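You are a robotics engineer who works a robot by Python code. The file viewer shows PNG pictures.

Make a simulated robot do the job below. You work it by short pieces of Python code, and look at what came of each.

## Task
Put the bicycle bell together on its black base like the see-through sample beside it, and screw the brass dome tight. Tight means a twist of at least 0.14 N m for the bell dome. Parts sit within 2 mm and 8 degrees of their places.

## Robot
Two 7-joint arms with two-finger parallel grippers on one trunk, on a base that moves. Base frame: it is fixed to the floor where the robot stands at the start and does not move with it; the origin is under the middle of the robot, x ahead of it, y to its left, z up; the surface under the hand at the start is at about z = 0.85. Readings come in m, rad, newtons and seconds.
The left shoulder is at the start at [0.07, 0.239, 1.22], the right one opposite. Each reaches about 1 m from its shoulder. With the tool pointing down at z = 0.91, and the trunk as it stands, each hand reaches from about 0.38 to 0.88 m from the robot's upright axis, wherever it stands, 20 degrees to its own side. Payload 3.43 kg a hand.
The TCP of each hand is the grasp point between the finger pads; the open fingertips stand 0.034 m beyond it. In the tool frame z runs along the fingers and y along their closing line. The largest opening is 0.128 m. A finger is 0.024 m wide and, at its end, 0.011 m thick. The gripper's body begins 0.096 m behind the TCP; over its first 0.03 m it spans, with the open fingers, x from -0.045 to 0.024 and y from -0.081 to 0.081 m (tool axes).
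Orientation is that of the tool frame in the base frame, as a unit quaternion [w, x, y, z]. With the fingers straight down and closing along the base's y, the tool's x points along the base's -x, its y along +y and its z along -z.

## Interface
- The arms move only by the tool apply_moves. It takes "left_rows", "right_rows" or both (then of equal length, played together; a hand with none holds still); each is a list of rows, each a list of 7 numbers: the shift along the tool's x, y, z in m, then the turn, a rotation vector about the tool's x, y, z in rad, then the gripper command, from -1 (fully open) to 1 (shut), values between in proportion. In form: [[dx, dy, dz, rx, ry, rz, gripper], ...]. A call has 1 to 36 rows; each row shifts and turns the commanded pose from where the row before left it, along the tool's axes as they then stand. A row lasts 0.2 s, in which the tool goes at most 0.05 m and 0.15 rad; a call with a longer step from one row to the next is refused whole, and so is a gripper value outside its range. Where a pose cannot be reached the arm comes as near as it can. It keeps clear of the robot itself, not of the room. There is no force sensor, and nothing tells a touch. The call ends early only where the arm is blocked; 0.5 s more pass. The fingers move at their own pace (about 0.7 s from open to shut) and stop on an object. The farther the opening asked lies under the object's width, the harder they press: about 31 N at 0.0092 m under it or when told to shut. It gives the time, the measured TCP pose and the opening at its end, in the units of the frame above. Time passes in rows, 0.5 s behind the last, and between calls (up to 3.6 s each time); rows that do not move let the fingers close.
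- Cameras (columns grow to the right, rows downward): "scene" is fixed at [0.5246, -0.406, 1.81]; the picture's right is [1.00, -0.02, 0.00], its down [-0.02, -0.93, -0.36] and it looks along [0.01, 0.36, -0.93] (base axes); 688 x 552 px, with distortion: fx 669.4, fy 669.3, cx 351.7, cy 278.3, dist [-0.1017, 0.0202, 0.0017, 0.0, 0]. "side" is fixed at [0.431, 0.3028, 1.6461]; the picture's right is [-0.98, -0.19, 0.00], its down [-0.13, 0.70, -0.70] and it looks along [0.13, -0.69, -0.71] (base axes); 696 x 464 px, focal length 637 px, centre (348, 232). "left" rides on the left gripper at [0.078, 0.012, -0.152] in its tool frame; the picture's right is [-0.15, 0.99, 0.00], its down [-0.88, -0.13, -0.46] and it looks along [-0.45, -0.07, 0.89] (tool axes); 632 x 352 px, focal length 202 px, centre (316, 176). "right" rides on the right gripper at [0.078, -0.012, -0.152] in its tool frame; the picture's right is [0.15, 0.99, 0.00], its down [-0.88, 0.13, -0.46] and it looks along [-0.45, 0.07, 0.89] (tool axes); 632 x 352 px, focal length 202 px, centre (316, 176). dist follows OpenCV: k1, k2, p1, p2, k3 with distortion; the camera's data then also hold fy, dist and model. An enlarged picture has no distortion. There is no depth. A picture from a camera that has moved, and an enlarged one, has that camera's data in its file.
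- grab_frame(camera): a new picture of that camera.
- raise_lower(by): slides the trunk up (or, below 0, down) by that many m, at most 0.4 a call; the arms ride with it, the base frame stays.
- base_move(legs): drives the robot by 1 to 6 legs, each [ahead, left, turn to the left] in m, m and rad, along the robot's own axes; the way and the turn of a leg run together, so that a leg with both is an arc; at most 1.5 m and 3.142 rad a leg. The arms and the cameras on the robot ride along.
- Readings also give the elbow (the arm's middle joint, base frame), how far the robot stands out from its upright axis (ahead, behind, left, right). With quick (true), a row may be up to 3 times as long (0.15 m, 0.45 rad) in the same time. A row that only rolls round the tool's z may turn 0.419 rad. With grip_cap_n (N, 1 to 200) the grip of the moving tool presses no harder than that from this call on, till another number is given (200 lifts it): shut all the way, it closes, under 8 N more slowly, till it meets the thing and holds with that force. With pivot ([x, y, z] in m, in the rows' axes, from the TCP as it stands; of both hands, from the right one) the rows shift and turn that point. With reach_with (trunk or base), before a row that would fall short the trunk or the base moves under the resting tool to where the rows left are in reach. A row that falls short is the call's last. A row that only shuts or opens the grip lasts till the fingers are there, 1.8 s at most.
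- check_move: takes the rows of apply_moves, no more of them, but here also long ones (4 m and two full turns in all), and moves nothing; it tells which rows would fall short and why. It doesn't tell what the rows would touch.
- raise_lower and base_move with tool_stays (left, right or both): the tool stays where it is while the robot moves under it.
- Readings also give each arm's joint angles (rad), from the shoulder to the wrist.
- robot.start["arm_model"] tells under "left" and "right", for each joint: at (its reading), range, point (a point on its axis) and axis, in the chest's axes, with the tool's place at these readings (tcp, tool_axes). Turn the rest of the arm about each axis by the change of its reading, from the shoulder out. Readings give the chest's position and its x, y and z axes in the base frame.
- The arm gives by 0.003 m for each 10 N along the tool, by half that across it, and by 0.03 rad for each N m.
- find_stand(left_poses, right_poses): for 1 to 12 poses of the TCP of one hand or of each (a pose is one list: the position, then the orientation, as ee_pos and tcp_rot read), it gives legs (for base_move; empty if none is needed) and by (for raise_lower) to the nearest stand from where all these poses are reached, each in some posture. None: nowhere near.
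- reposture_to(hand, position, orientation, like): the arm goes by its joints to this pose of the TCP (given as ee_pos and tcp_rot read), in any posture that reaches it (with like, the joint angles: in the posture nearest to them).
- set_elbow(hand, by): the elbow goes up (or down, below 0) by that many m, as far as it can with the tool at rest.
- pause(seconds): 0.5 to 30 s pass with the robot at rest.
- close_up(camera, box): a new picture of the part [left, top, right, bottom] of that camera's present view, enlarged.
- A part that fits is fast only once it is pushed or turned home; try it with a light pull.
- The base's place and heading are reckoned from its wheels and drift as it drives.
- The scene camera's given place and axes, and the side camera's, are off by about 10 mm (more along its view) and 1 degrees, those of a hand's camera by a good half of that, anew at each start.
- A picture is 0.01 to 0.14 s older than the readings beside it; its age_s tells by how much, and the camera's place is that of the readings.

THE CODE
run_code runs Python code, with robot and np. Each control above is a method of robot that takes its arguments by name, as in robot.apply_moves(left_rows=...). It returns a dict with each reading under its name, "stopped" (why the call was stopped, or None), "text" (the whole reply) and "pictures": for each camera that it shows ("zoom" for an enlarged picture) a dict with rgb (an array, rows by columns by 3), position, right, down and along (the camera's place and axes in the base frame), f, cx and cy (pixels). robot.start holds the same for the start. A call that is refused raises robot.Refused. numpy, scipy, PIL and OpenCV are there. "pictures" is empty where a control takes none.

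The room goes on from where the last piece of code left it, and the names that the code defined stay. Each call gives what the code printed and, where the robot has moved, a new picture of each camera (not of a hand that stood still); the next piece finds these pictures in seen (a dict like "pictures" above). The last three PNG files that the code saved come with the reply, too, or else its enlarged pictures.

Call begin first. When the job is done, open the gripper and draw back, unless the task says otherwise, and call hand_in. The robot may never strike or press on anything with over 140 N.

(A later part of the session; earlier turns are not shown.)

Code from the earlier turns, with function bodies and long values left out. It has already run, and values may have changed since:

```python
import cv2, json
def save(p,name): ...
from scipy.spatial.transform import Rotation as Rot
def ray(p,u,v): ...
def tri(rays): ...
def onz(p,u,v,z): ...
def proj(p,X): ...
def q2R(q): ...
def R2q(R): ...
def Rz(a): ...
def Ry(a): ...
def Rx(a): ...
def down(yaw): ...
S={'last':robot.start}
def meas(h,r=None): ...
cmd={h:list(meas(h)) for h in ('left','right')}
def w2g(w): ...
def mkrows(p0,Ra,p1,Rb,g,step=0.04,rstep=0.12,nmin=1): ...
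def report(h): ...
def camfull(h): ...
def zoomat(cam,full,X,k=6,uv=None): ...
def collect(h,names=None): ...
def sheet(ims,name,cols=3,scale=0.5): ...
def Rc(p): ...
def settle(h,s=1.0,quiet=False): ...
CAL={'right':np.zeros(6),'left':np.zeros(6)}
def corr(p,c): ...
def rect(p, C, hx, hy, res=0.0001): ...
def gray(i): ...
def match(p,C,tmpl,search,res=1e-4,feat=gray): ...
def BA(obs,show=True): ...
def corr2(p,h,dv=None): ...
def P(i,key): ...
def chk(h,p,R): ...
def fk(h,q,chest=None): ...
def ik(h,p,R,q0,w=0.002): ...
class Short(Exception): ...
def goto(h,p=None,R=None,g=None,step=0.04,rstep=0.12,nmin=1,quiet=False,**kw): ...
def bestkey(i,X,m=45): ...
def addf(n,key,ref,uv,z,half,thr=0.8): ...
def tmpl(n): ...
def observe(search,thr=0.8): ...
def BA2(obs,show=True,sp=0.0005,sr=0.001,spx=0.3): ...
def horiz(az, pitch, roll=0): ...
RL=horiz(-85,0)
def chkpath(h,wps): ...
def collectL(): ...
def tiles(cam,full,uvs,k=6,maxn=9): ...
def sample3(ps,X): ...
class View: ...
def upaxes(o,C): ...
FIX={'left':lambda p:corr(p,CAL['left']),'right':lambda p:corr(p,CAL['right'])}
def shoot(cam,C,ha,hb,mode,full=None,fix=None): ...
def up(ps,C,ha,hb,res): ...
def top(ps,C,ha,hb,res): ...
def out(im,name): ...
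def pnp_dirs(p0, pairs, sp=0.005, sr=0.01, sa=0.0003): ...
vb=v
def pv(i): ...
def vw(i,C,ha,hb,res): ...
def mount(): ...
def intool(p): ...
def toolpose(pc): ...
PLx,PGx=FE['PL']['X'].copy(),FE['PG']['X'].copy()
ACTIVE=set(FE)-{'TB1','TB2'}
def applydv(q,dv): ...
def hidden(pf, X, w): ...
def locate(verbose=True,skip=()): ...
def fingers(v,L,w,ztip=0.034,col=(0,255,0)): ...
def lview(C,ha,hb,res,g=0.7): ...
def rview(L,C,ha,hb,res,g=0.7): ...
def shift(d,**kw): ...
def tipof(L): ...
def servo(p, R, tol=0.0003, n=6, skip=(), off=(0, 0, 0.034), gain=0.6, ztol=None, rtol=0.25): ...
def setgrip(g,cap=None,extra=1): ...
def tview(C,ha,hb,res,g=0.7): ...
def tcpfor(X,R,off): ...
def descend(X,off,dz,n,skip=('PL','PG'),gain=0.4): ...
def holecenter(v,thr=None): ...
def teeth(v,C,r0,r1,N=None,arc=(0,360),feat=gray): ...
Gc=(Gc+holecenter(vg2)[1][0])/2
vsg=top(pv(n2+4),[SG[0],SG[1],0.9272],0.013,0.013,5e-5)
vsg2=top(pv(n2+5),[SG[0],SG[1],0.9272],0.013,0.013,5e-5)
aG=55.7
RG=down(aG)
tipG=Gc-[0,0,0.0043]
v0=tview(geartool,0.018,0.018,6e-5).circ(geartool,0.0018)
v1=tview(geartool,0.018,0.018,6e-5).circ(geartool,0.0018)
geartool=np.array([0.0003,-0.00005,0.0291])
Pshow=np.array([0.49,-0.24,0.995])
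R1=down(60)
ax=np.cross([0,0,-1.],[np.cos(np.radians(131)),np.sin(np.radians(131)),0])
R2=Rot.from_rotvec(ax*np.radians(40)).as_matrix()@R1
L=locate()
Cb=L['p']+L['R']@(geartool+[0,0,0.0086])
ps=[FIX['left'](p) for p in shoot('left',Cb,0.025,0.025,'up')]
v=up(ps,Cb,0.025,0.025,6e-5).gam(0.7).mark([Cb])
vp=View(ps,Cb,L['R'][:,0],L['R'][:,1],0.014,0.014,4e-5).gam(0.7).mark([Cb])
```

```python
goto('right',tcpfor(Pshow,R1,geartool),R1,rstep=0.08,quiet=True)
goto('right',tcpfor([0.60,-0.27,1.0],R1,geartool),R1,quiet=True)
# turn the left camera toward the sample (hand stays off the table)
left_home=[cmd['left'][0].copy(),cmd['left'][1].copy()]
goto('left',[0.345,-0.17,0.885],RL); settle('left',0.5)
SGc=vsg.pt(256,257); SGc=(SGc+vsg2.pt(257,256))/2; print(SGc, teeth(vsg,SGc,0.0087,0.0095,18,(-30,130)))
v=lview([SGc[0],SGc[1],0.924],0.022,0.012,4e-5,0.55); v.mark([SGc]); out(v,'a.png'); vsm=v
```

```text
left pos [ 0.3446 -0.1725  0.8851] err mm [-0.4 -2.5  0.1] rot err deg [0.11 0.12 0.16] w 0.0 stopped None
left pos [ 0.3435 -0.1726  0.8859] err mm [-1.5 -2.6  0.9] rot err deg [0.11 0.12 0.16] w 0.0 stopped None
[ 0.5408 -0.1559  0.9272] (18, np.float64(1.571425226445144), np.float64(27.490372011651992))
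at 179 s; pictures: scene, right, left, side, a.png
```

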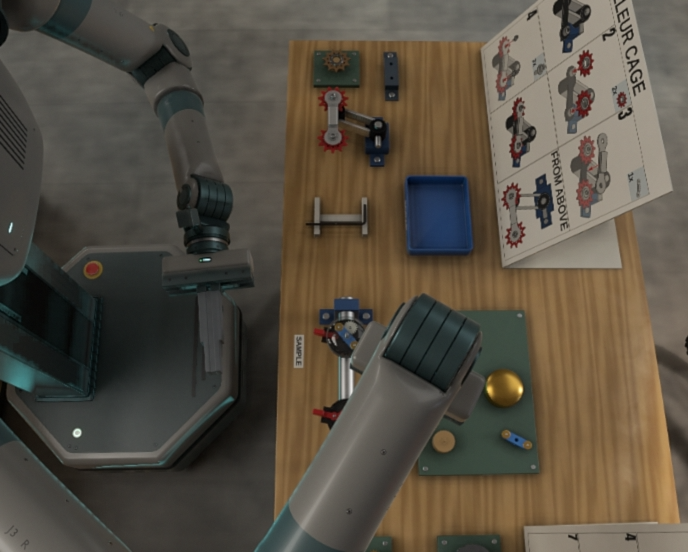

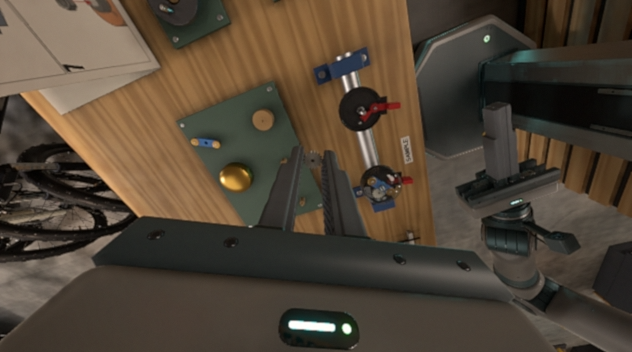

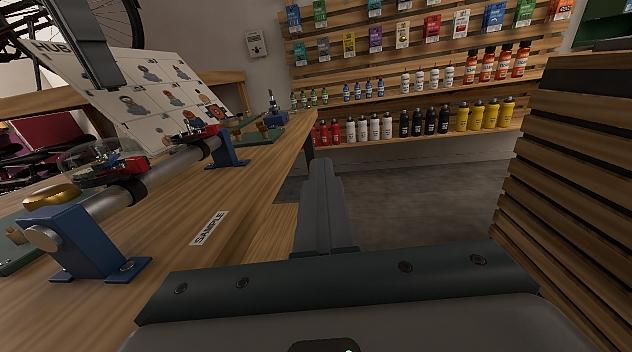

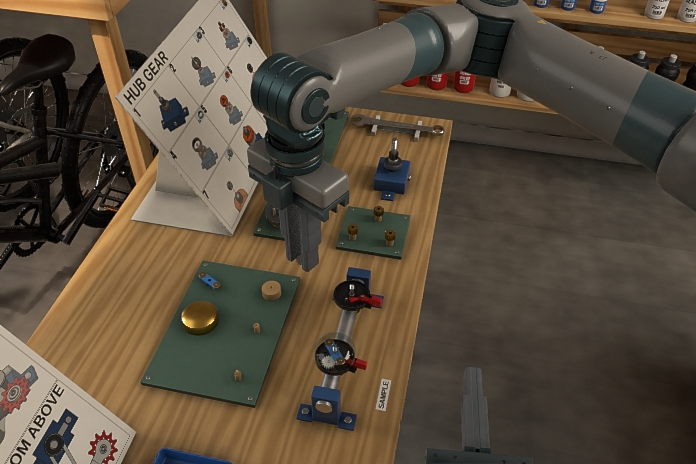

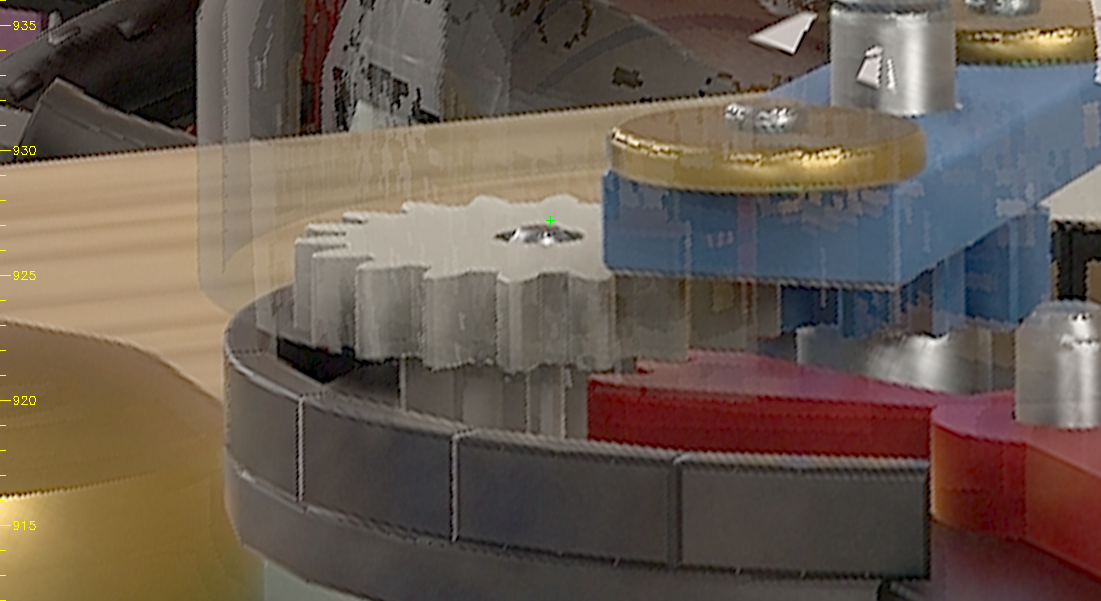

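```python
print(np.degrees(np.arctan2(*(vsm.o-SGc)[[1,0]])))
goto('left',*left_home,quiet=True)
Rs=down(100); Gs=np.array([0.715,-0.18,0.8666])
goto('right',tcpfor(Gs+[0,0,0.12],Rs,geartool),Rs,quiet=True)
goto('right',tcpfor(Gs+[0,0,0.008],Rs,geartool),Rs,step=0.02,quiet=True)
L=servo(Gs+[0,0,0.004],Rs,off=geartool,tol=0.0008)
L=descend(Gs,geartool,0.001,5,skip=(),gain=0)
v1=tview(geartool,0.018,0.018,6e-5).circ(geartool,0.0018); out(v1,'a.png')
```

```text
147.36132482348418
 servo err mm [-1.08 -1.85 -2.77] deg [-0.11 -0.03 -0.05]
 servo err mm [-0.09 -0.67 -0.27] deg [-0.19 -0.09 -0.08]
 at [ 715.14 -180.02  869.64] xy err [ 0.14 -0.02] true-cmd [ 1.27  1.77 -1.18] rot [0.11 0.1  0.11] w 0.0187
 at [ 715.19 -179.91  869.49] xy err [0.19 0.09] true-cmd [ 1.32  1.88 -0.34] rot [0.11 0.09 0.1 ] w 0.0187
 at [ 715.27 -179.56  868.27] xy err [0.27 0.44] true-cmd [ 1.4   2.27 -0.56] rot [0.06 0.1  0.12] w 0.0187
 at [ 715.21 -180.18  867.3 ] xy err [ 0.21 -0.18] true-cmd [ 1.32  1.63 -0.53] rot [0.09 0.06 0.09] w 0.0187
 at [ 715.5  -179.55  866.32] xy err [0.5  0.45] true-cmd [ 1.6   2.25 -0.51] rot [0.1  0.03 0.03] w 0.0187
at 187 s; pictures: scene, right, left, side, a.png
```

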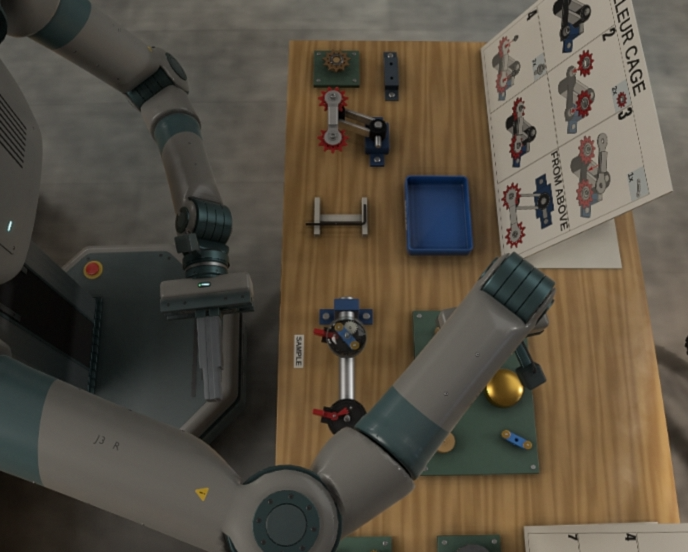

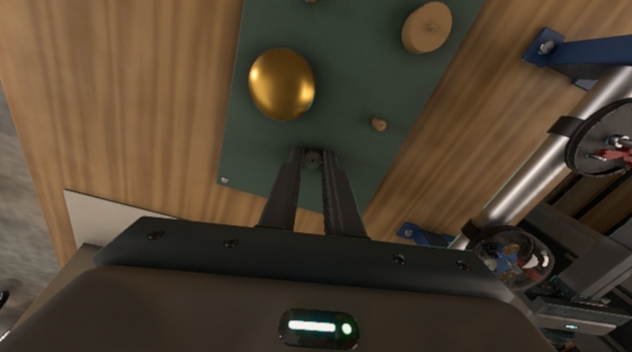

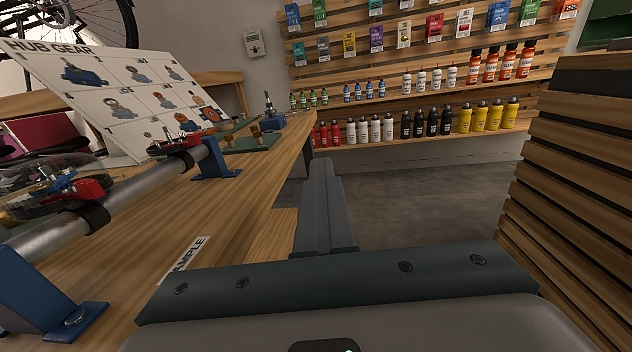

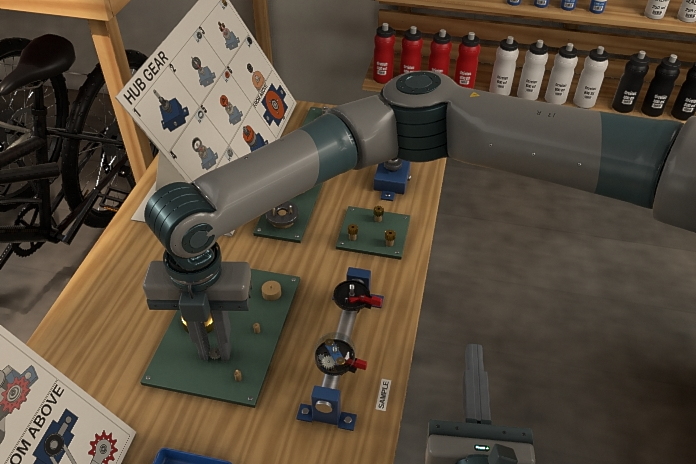

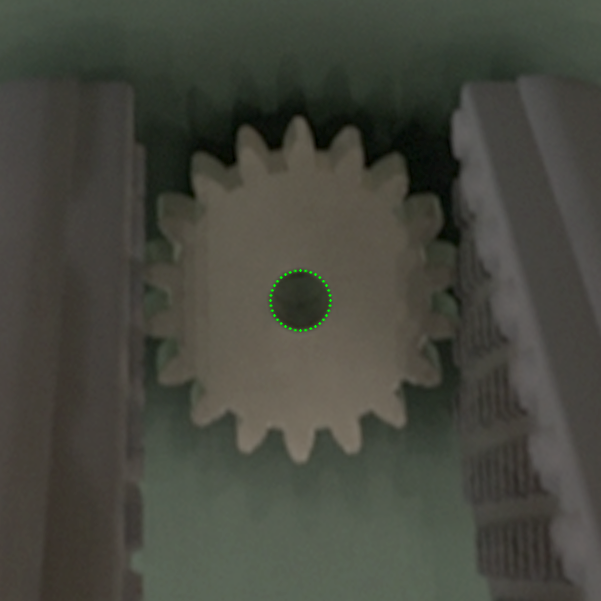

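```python
setgrip(w2g(0.03))
shift([0,0,0.018],step=0.005)
RG=down(20); goto('right',None,RG,quiet=True); settle('right',0.5)
L=locate()
v=rview(L,[0.7155,-0.1796,0.8666],0.013,0.013,5e-5,1.0)
r_=holecenter(v); print(r_); Gc=r_[1][0]; print(teeth(v,Gc,0.0087,0.0095)); out(v.mark([Gc]),'a.png')
```

```text
width 0.0297 stopped None []
right pos [ 0.7134 -0.1794  0.9137] err mm [-0.42  2.17 -0.23] rot err deg [0.3  0.29 0.04] w 0.0297 stopped None
loc [ 715.08 -180.11  913.3 ] vs cmd [ 1.26  1.46 -0.63] rot [0.34 0.16 0.04] | BS3:0.0 TS3:0.0 TS4:0.1
[(array([ 0.7151, -0.18  ,  0.8666]), np.float64(0.01718093923371299), 0.01953498687744141), (array([ 0.7151, -0.18  ,  0.8666]), np.float64(0.0037722729834738056), 0.0038726875305175783)]
(18, np.float64(19.85784410286852), np.float64(19.92845634086429))
at 192 s; pictures: scene, right, side, a.png
```

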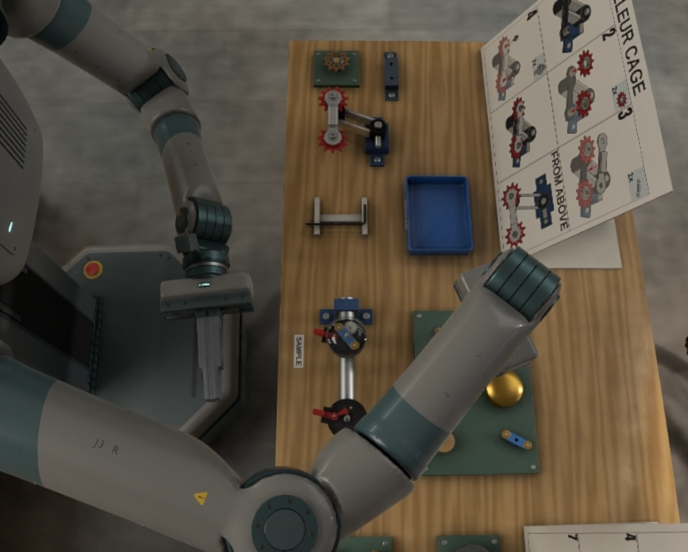

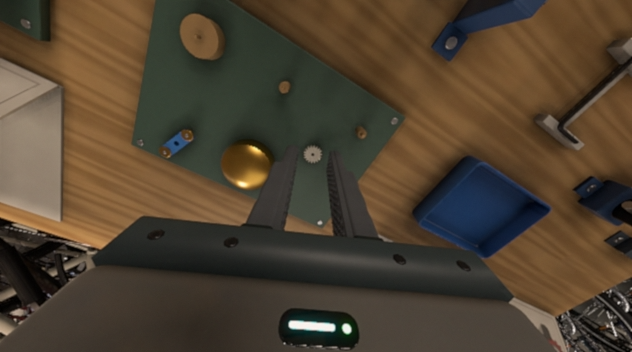

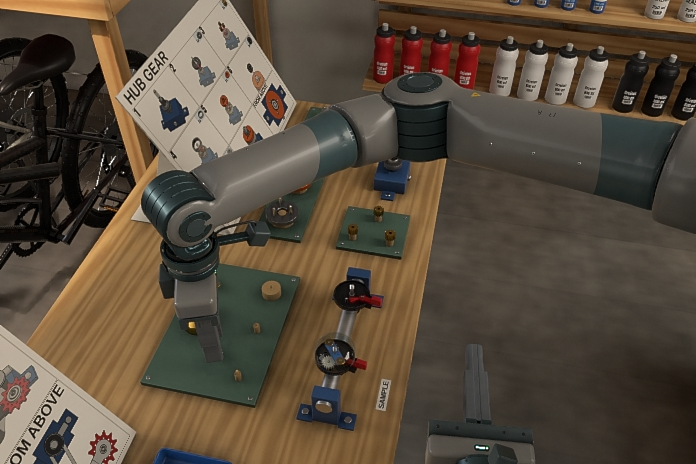

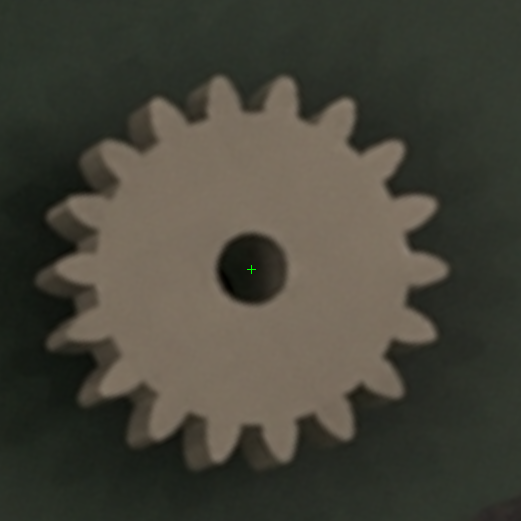

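```python
tipG=Gc-[0,0,0.0042]
goto('right',cmd['right'][0]+[0,0,-0.014],Rot.from_rotvec(np.radians([-0.2,-0.12,0])).as_matrix()@RG,step=0.004,quiet=True)
L=servo(tipG,RG,tol=0.0005,ztol=0.0003,n=8,gain=0.5)
z_before=L['p'][2]
setgrip(1.0,10); settle('right',0.5)
L=locate(); Lg=L; print(z_before)
geartool=L['R'].T@(Gc-L['p']); print(geartool)
v0=tview(geartool,0.018,0.018,6e-5).circ(geartool,0.0018)
shift([0,0,0.006],step=0.002); shift([0,0,0.02],step=0.005)
v1=tview(geartool,0.018,0.018,6e-5).circ(geartool,0.0018)
sheet([v0.im,v1.im],'a.png',cols=2,scale=1); report('right')
```

```text
servo err mm [-0.81  0.05 -2.96] deg [ 0.09  0.2  -0.1 ]
 servo err mm [ 0.01  0.36 -0.29] deg [ 0.16  0.16 -0.1 ]
width 0.0187 stopped None []
right pos [ 0.7141 -0.1788  0.8977] err mm [1.09 2.71 0.73] rot err deg [ 0.09  0.1  -0.08] w 0.0187 stopped None
loc [ 715.38 -179.79  896.44] vs cmd [ 2.37  1.72 -0.53] rot [0.14 0.06 0.11] | BS3:0.1 TS4:0.1
0.8966916088009224
[ 0.0004 -0.0001  0.0298]
right pos [ 0.7132 -0.1796  0.9236] err mm [0.19 1.91 0.63] rot err deg [0.22 0.01 0.15] w 0.0187 stopped None
at 199 s; pictures: scene, right, side, a.png
```

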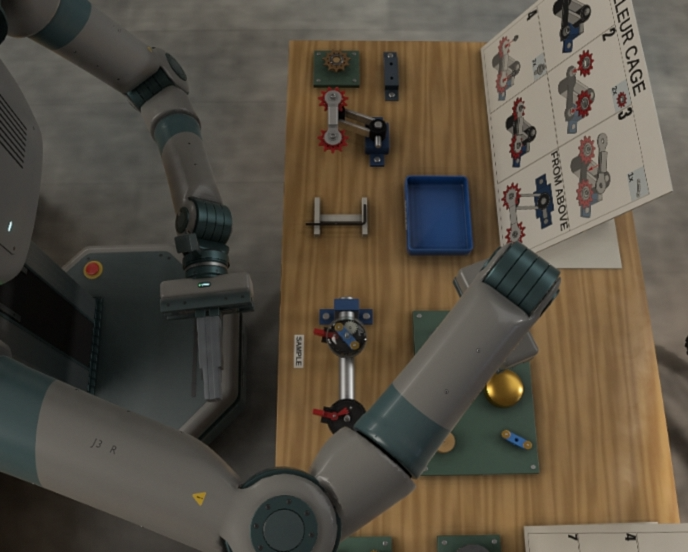

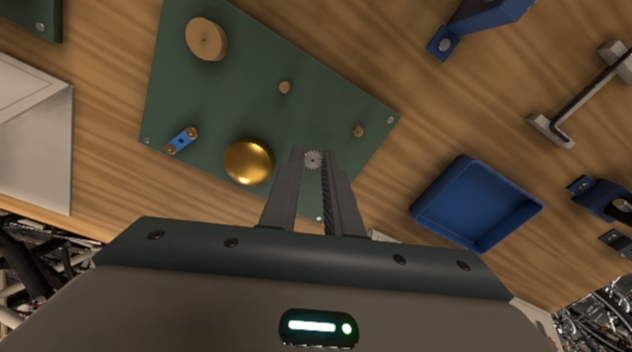

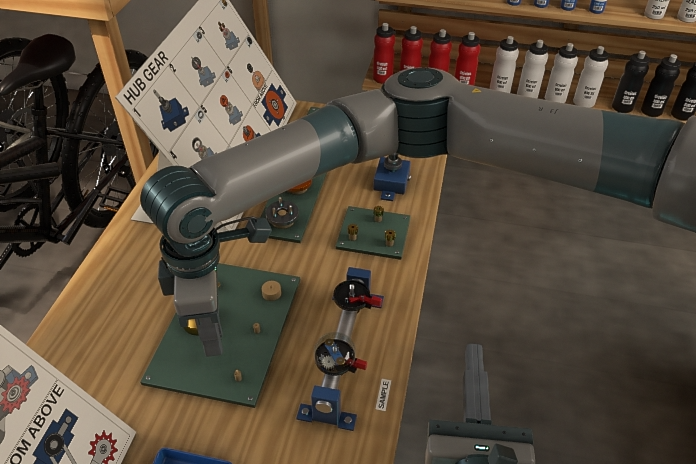

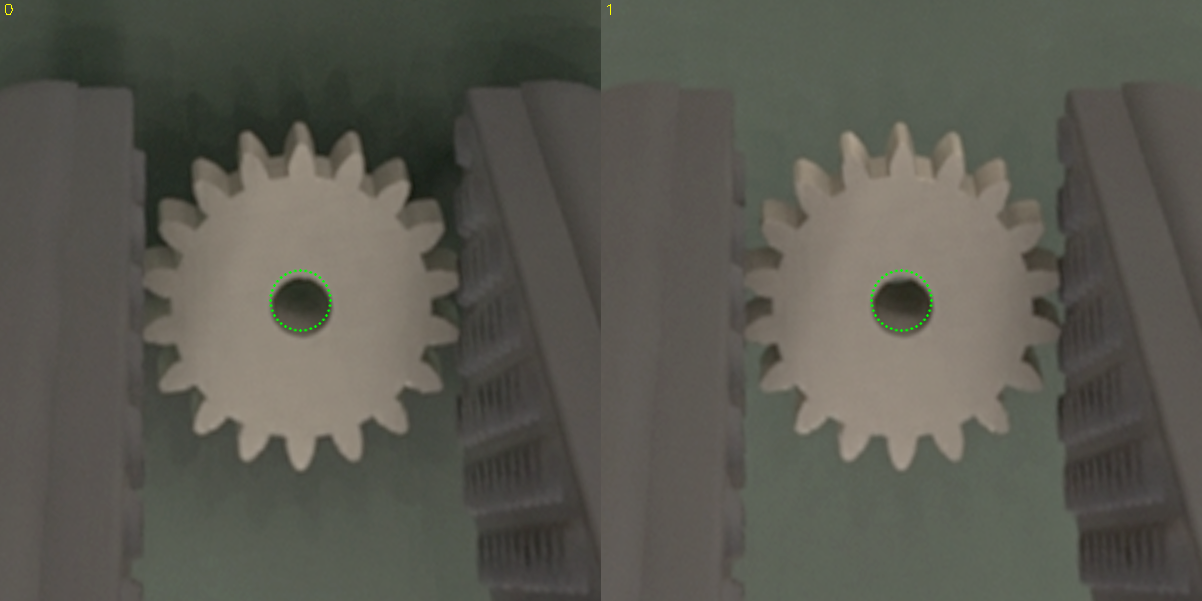

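```python
LREF=vb
def llocate():
    full=camfull('left'); ts=shoot('left',[0.533,-0.28,0.92],0.035,0.012,'up',full=full)
    v=View([corr(p,CAL['left']) for p in ts],LREF.C-[0,0,0.004],LREF.ea,LREF.eb,0.035,0.02,6e-5)
    dv_=int(round(0.004/6e-5)); t=gray(LREF.raw)[535:660,115:720]; g=gray(v.raw)
    y0,x0=535-dv_-55,115-55; m=cv2.matchTemplate(g[y0:y0+125+110,x0:x0+605+110],t,cv2.TM_CCOEFF_NORMED); _,s,_,(i,j)=cv2.minMaxLoc(m)
    d=-(i-55)*6e-5*LREF.ea+(j-55-(dv_-0.004/6e-5))*6e-5*LREF.eb
    print('left shift mm',np.round(d*1000,2),round(s,2))
    FIX['left']=lambda p,d=d:applydv(corr(p,CAL['left']),np.r_[d,0,0,0])
geartool=np.array([0.00005,-0.00005,0.0298])
aP=62.0; RP=down(aP)
shift([0,0,0.085],step=0.025)
hov=np.array([PGx[0],PGx[1],0.9274+0.0086+0.003])
goto('right',tcpfor(hov+[0,0,0.03],RP,geartool),RP,step=0.025,quiet=True)
L=servo(hov+[0,0,0.03],RP,off=geartool,tol=0.0008,ztol=0.002)
shift([0,0,-0.014],step=0.007)
L=servo(hov+[0,0,0.016],RP,off=geartool,tol=0.0006,ztol=0.001)
llocate()
H=L['p']+L['R']@geartool
v=lview([PGx[0],PGx[1],0.937],0.035,0.02,6e-5); fingers(v,L,S['last']['right_width']); v.mark([PLx,PGx]).circ(H-[0,0,0.0086],0.00575); out(v,'a.png'); vl=v
v=rview(L,H,0.035,0.025,7e-5).circ(H,0.0018).mark([PGx,PLx],(255,255,0)); out(v,'b.png')
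```

```text
servo err mm [-1.45 -0.52  1.46] deg [-0.34 -0.08 -0.  ]
 servo err mm [-0.55 -0.59  0.19] deg [ 0.09 -0.25 -0.01]
 servo err mm [-0.39 -0.47 -0.17] deg [ 0.11 -0.27 -0.01]
 servo err mm [-0.59 -0.64  0.44] deg [ 0.1   0.09 -0.  ]
 servo err mm [-0.55  0.03  0.05] deg [0.1  0.12 0.01]
left shift mm [-0.17 -0.16  1.36] 0.86
at 205 s; pictures: scene, right, left, side, a.png, b.png
```

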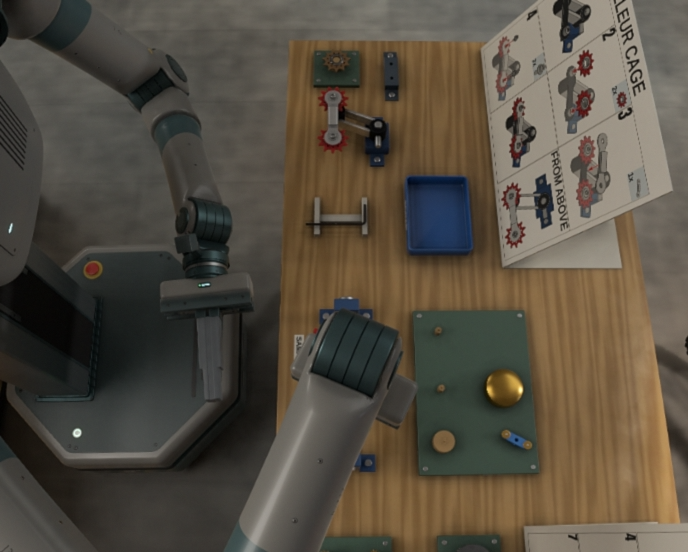

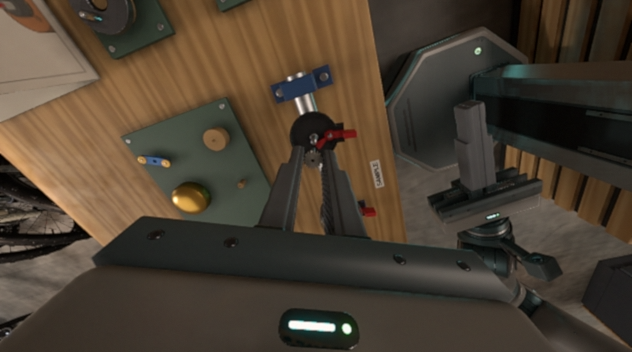

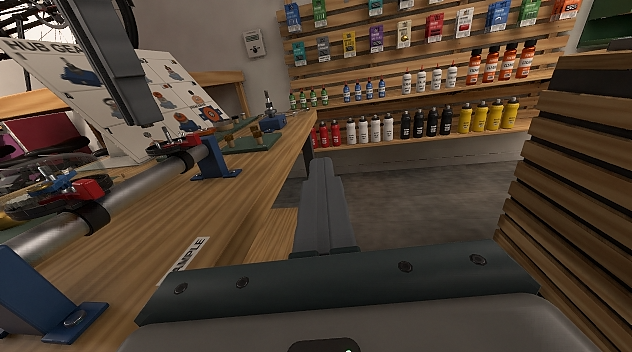

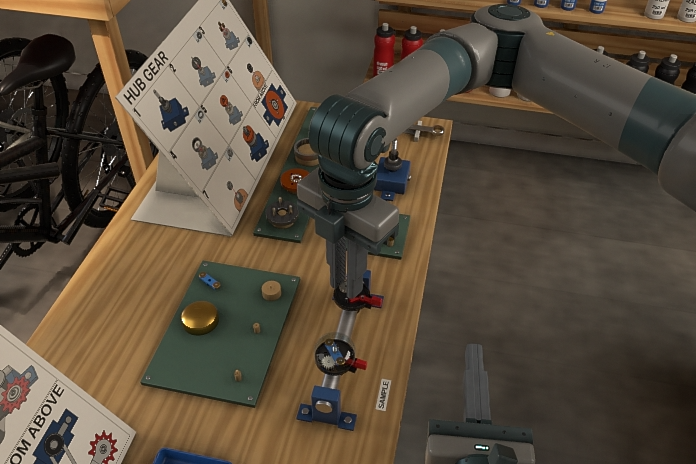

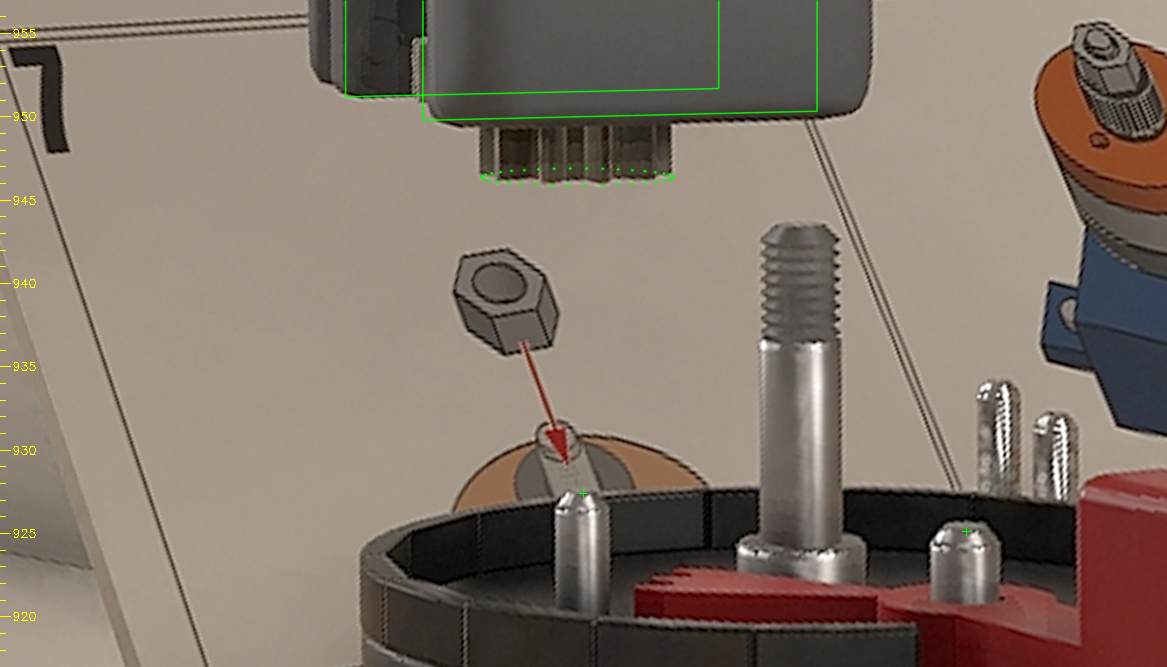

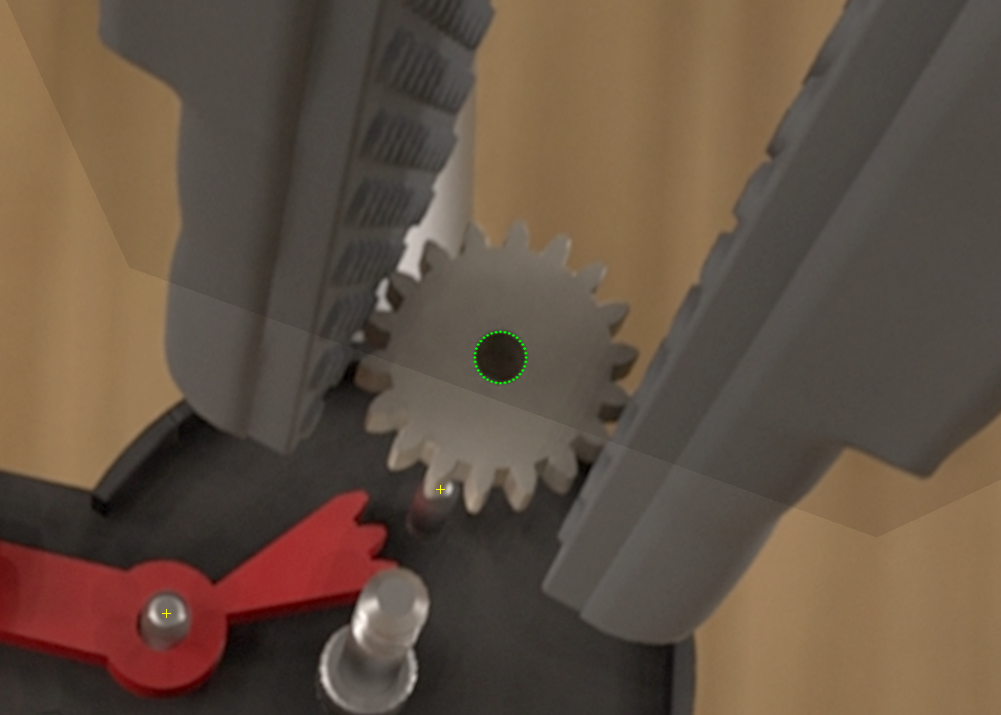

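```python
shift([0,0,-0.014],step=0.004)
hov=np.array([PGx[0],PGx[1],0.9274+0.0086+0.002])
L=servo(hov,RP,off=geartool,tol=0.0003,ztol=0.0008,skip=('PG',),n=8,gain=0.5)
L=descend(PGx,geartool,0.0013,4,skip=('PG',))
llocate(); H=L['p']+L['R']@geartool
v=lview([PGx[0],PGx[1],0.93],0.035,0.016,6e-5); fingers(v,L,S['last']['right_width']); v.mark([PLx,PGx]); out(v,'a.png'); vl=v
v=rview(L,H,0.035,0.025,7e-5).circ(H,0.0018).mark([PGx,PLx],(255,255,0)); out(v,'b.png')
```

```text
servo err mm [ 0.84 -0.07 -4.86] deg [0.1  0.12 0.  ]
 servo err mm [-0.77  0.12  0.49] deg [ 0.1   0.08 -0.  ]
 servo err mm [-0.81 -0.01  0.62] deg [ 0.09  0.14 -0.  ]
 servo err mm [-0.95 -0.05  0.61] deg [ 0.08  0.13 -0.01]
 servo err mm [-0.23 -0.19  0.62] deg [ 0.13  0.12 -0.  ]
 at [ 536.64 -265.86  935.7 ] xy err [-1.26  0.25] true-cmd [ 0.72  1.37 -1.26] rot [ 0.08 -0.16 -0.01] w 0.0187
 at [ 537.59 -265.9   934.08] xy err [-0.31  0.21] true-cmd [ 1.19  1.45 -1.58] rot [ 0.04 -0.12  0.01] w 0.0187
 at [ 537.59 -265.96  933.25] xy err [-0.31  0.15] true-cmd [ 1.03  1.49 -1.1 ] rot [ 0.04 -0.18 -0.  ] w 0.0187
 at [ 537.65 -266.2   931.97] xy err [-0.24 -0.09] true-cmd [ 0.99  1.26 -1.08] rot [ 0.13 -0.16  0.02] w 0.0187
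left shift mm [-0.17 -0.16  1.36] 0.86
at 210 s; pictures: scene, right, side, a.png, b.png
```

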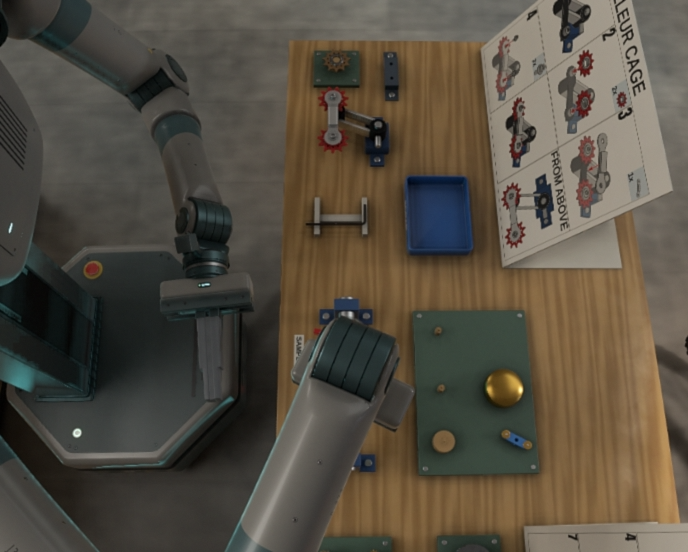

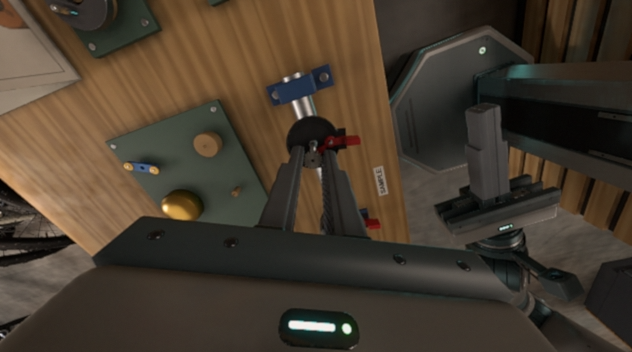

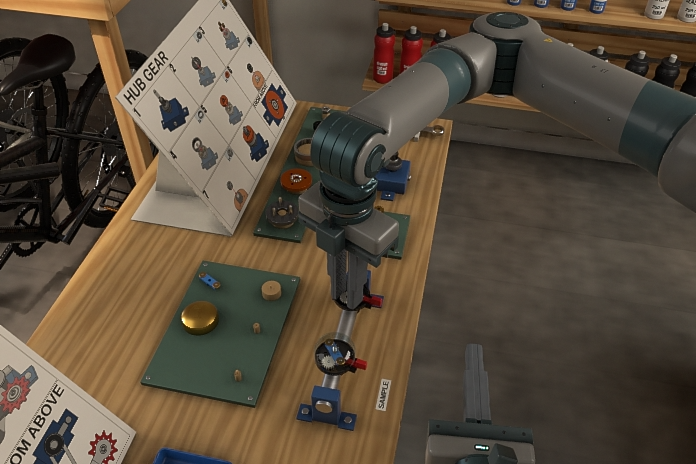

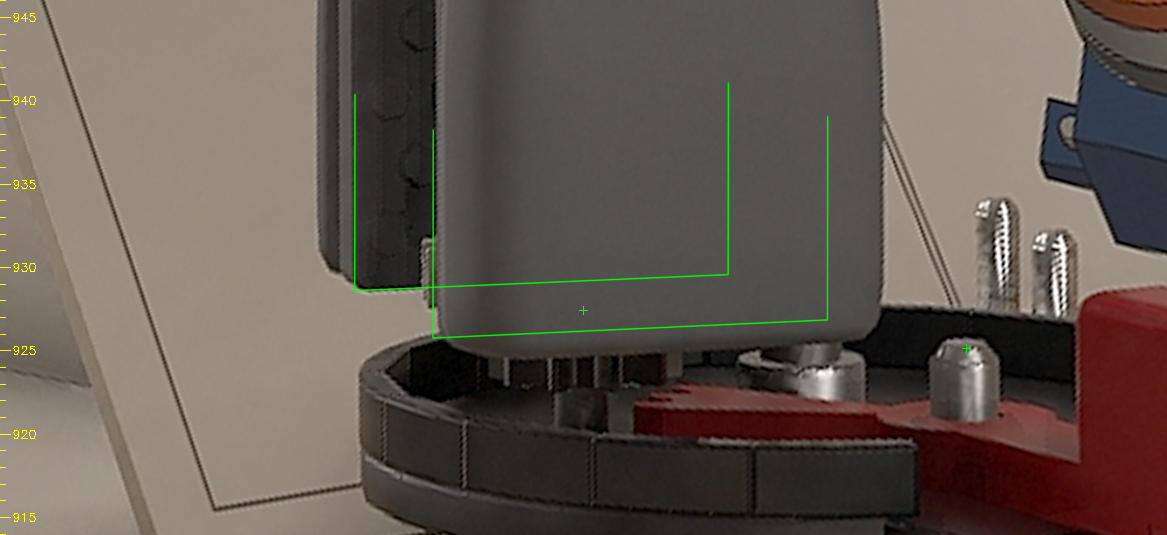

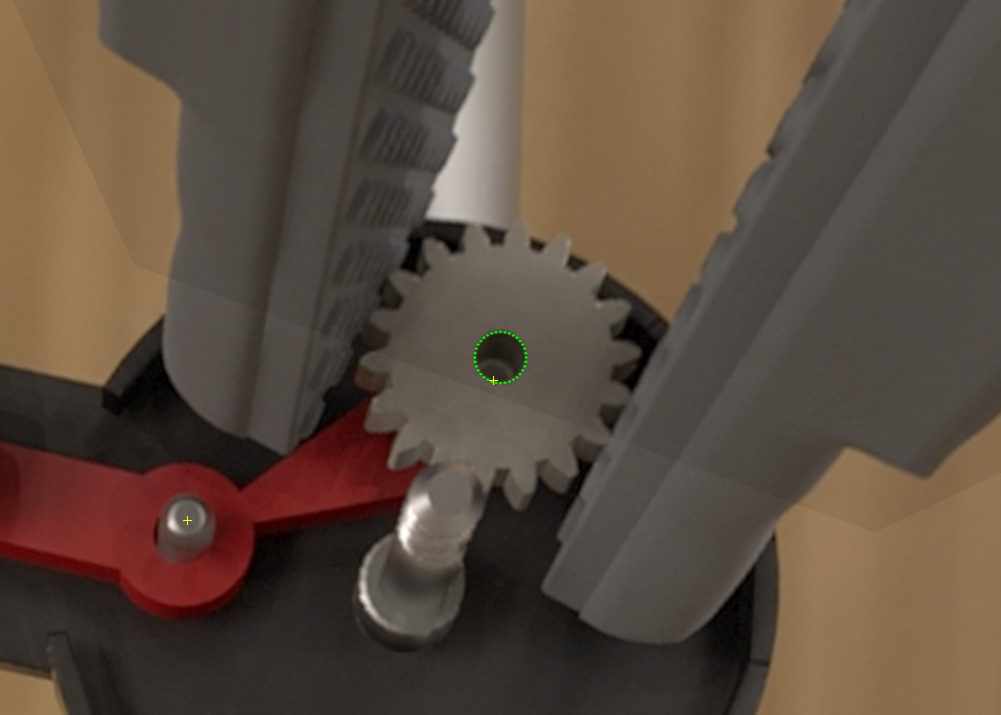

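```python
L=descend(PGx,geartool,0.001,3,skip=('PG',))
H=L['p']+L['R']@geartool
v=lview([PGx[0],PGx[1],0.93],0.035,0.016,6e-5); fingers(v,L,S['last']['right_width']); v.mark([PLx,PGx]); out(v,'a.png'); vl=v
v=rview(L,H,0.035,0.025,7e-5).circ(H,0.0018).mark([PGx,PLx],(255,255,0)); out(v,'b.png')
```

```text
at [ 537.74 -266.28  931.69] xy err [-0.16 -0.17] true-cmd [ 0.97  1.11 -0.37] rot [ 0.2  -0.16  0.01] w 0.0187
 at [ 537.77 -266.25  929.88] xy err [-0.13 -0.14] true-cmd [ 0.95  1.12 -1.18] rot [ 0.12 -0.14 -0.01] w 0.0187
 at [ 537.77 -266.2   928.73] xy err [-0.13 -0.09] true-cmd [ 0.9   1.12 -1.33] rot [ 0.1  -0.13  0.  ] w 0.0187
at 212 s; pictures: scene, right, side, a.png, b.png
```

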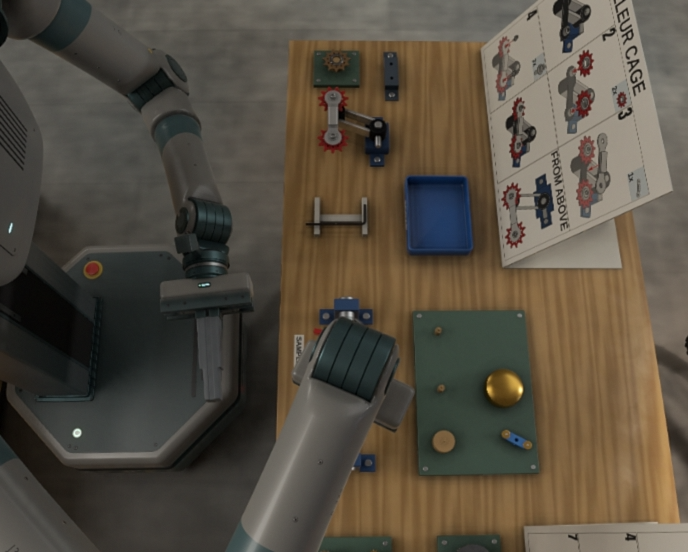

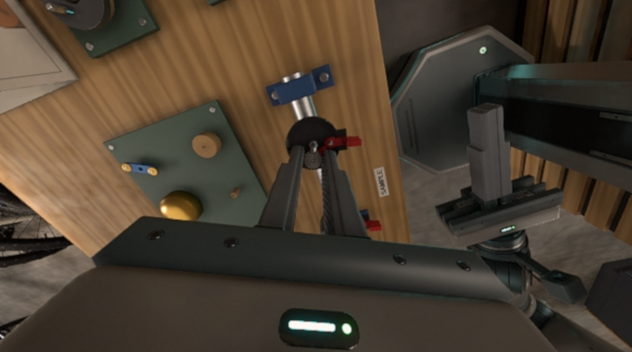

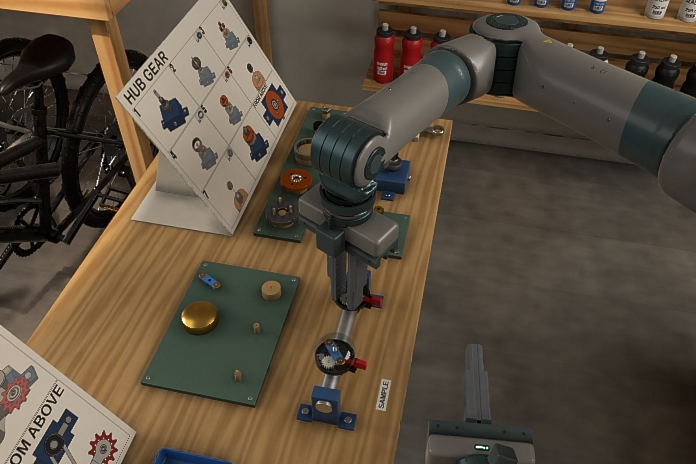

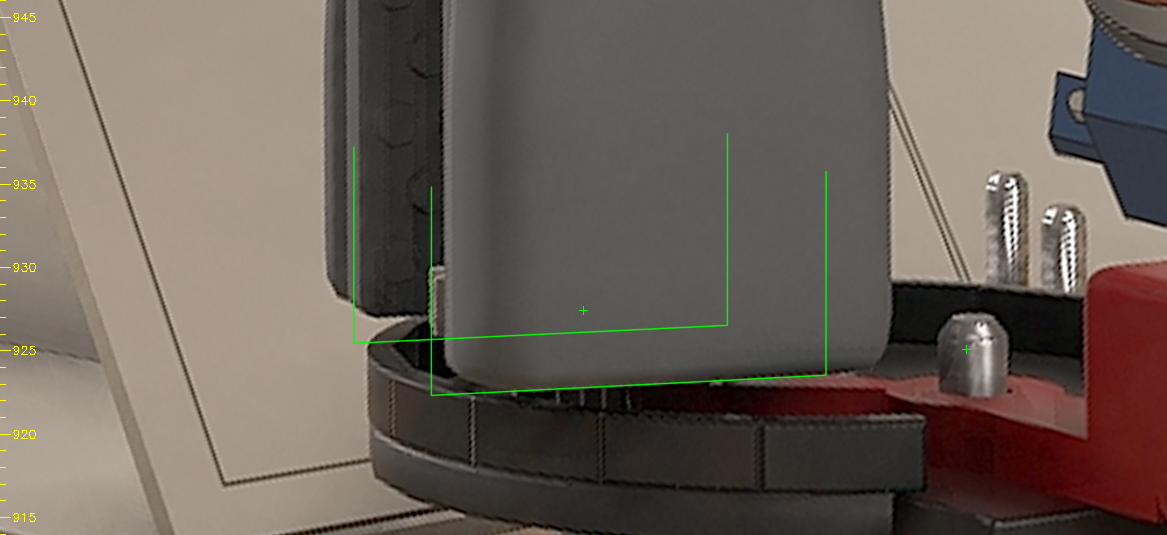

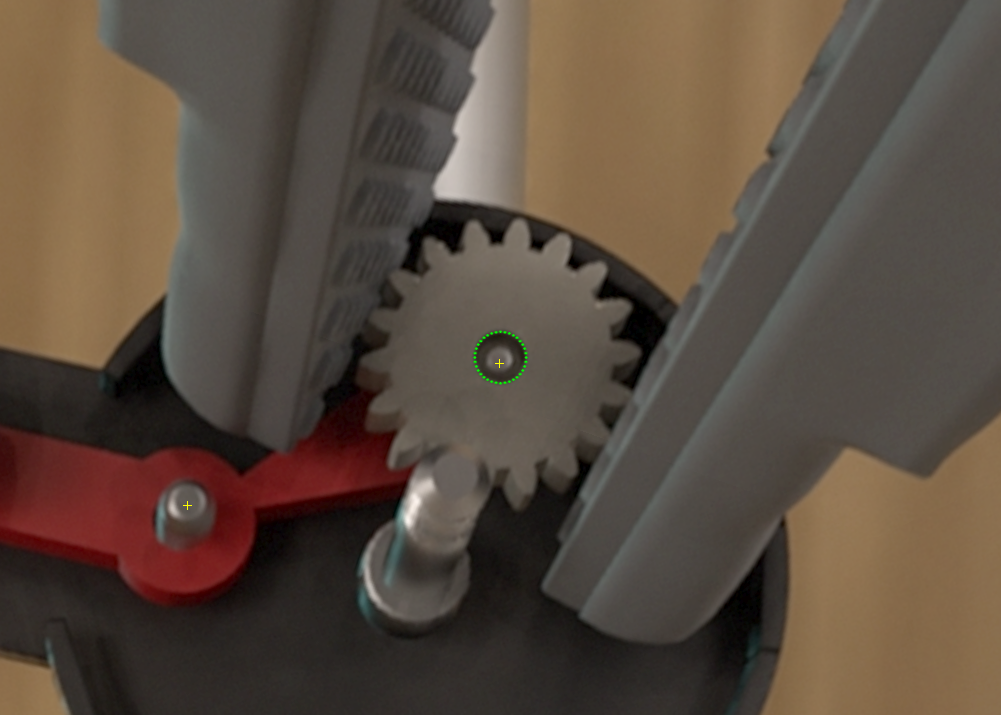

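```python
L=descend(PGx,geartool,0.001,1,skip=('PG',))
setgrip(w2g(0.024))
shift([0,0,0.008],step=0.002); shift([0,0,0.03],step=0.008)
L=locate(); llocate()
v=lview([0.53,-0.275,0.93],0.04,0.016,7e-5); v.mark([PLx,PGx]); out(v,'a.png'); vl=v
H=np.array([PGx[0],PGx[1],0.9274])
v=rview(L,H+[-0.012,-0.005,0],0.04,0.025,7e-5); print(teeth(v,H,0.0087,0.0095,18,(-40,180))); v.circ(H,0.0018); out(v,'b.png')
```

```text
at [ 538.03 -265.9   927.82] xy err [0.13 0.21] true-cmd [ 1.15  1.42 -1.24] rot [ 0.02 -0.07  0.  ] w 0.0187
width 0.0236 stopped None []
loc [ 537.82 -266.11  996.03] vs cmd [ 0.99  1.06 -0.83] rot [ 0.06 -0.03  0.02] | BS1:0.4 BS2:0.2 L1:0.1 L2:0.1 PL:0.1 S1:0.0 S2:0.1 TS1:0.1 TS2:0.0
left shift mm [0.22 0.21 0.22] 0.83
(18, np.float64(1.728782666307433), np.float64(35.04477786187645))
at 216 s; pictures: scene, right, left, side, a.png, b.png
```

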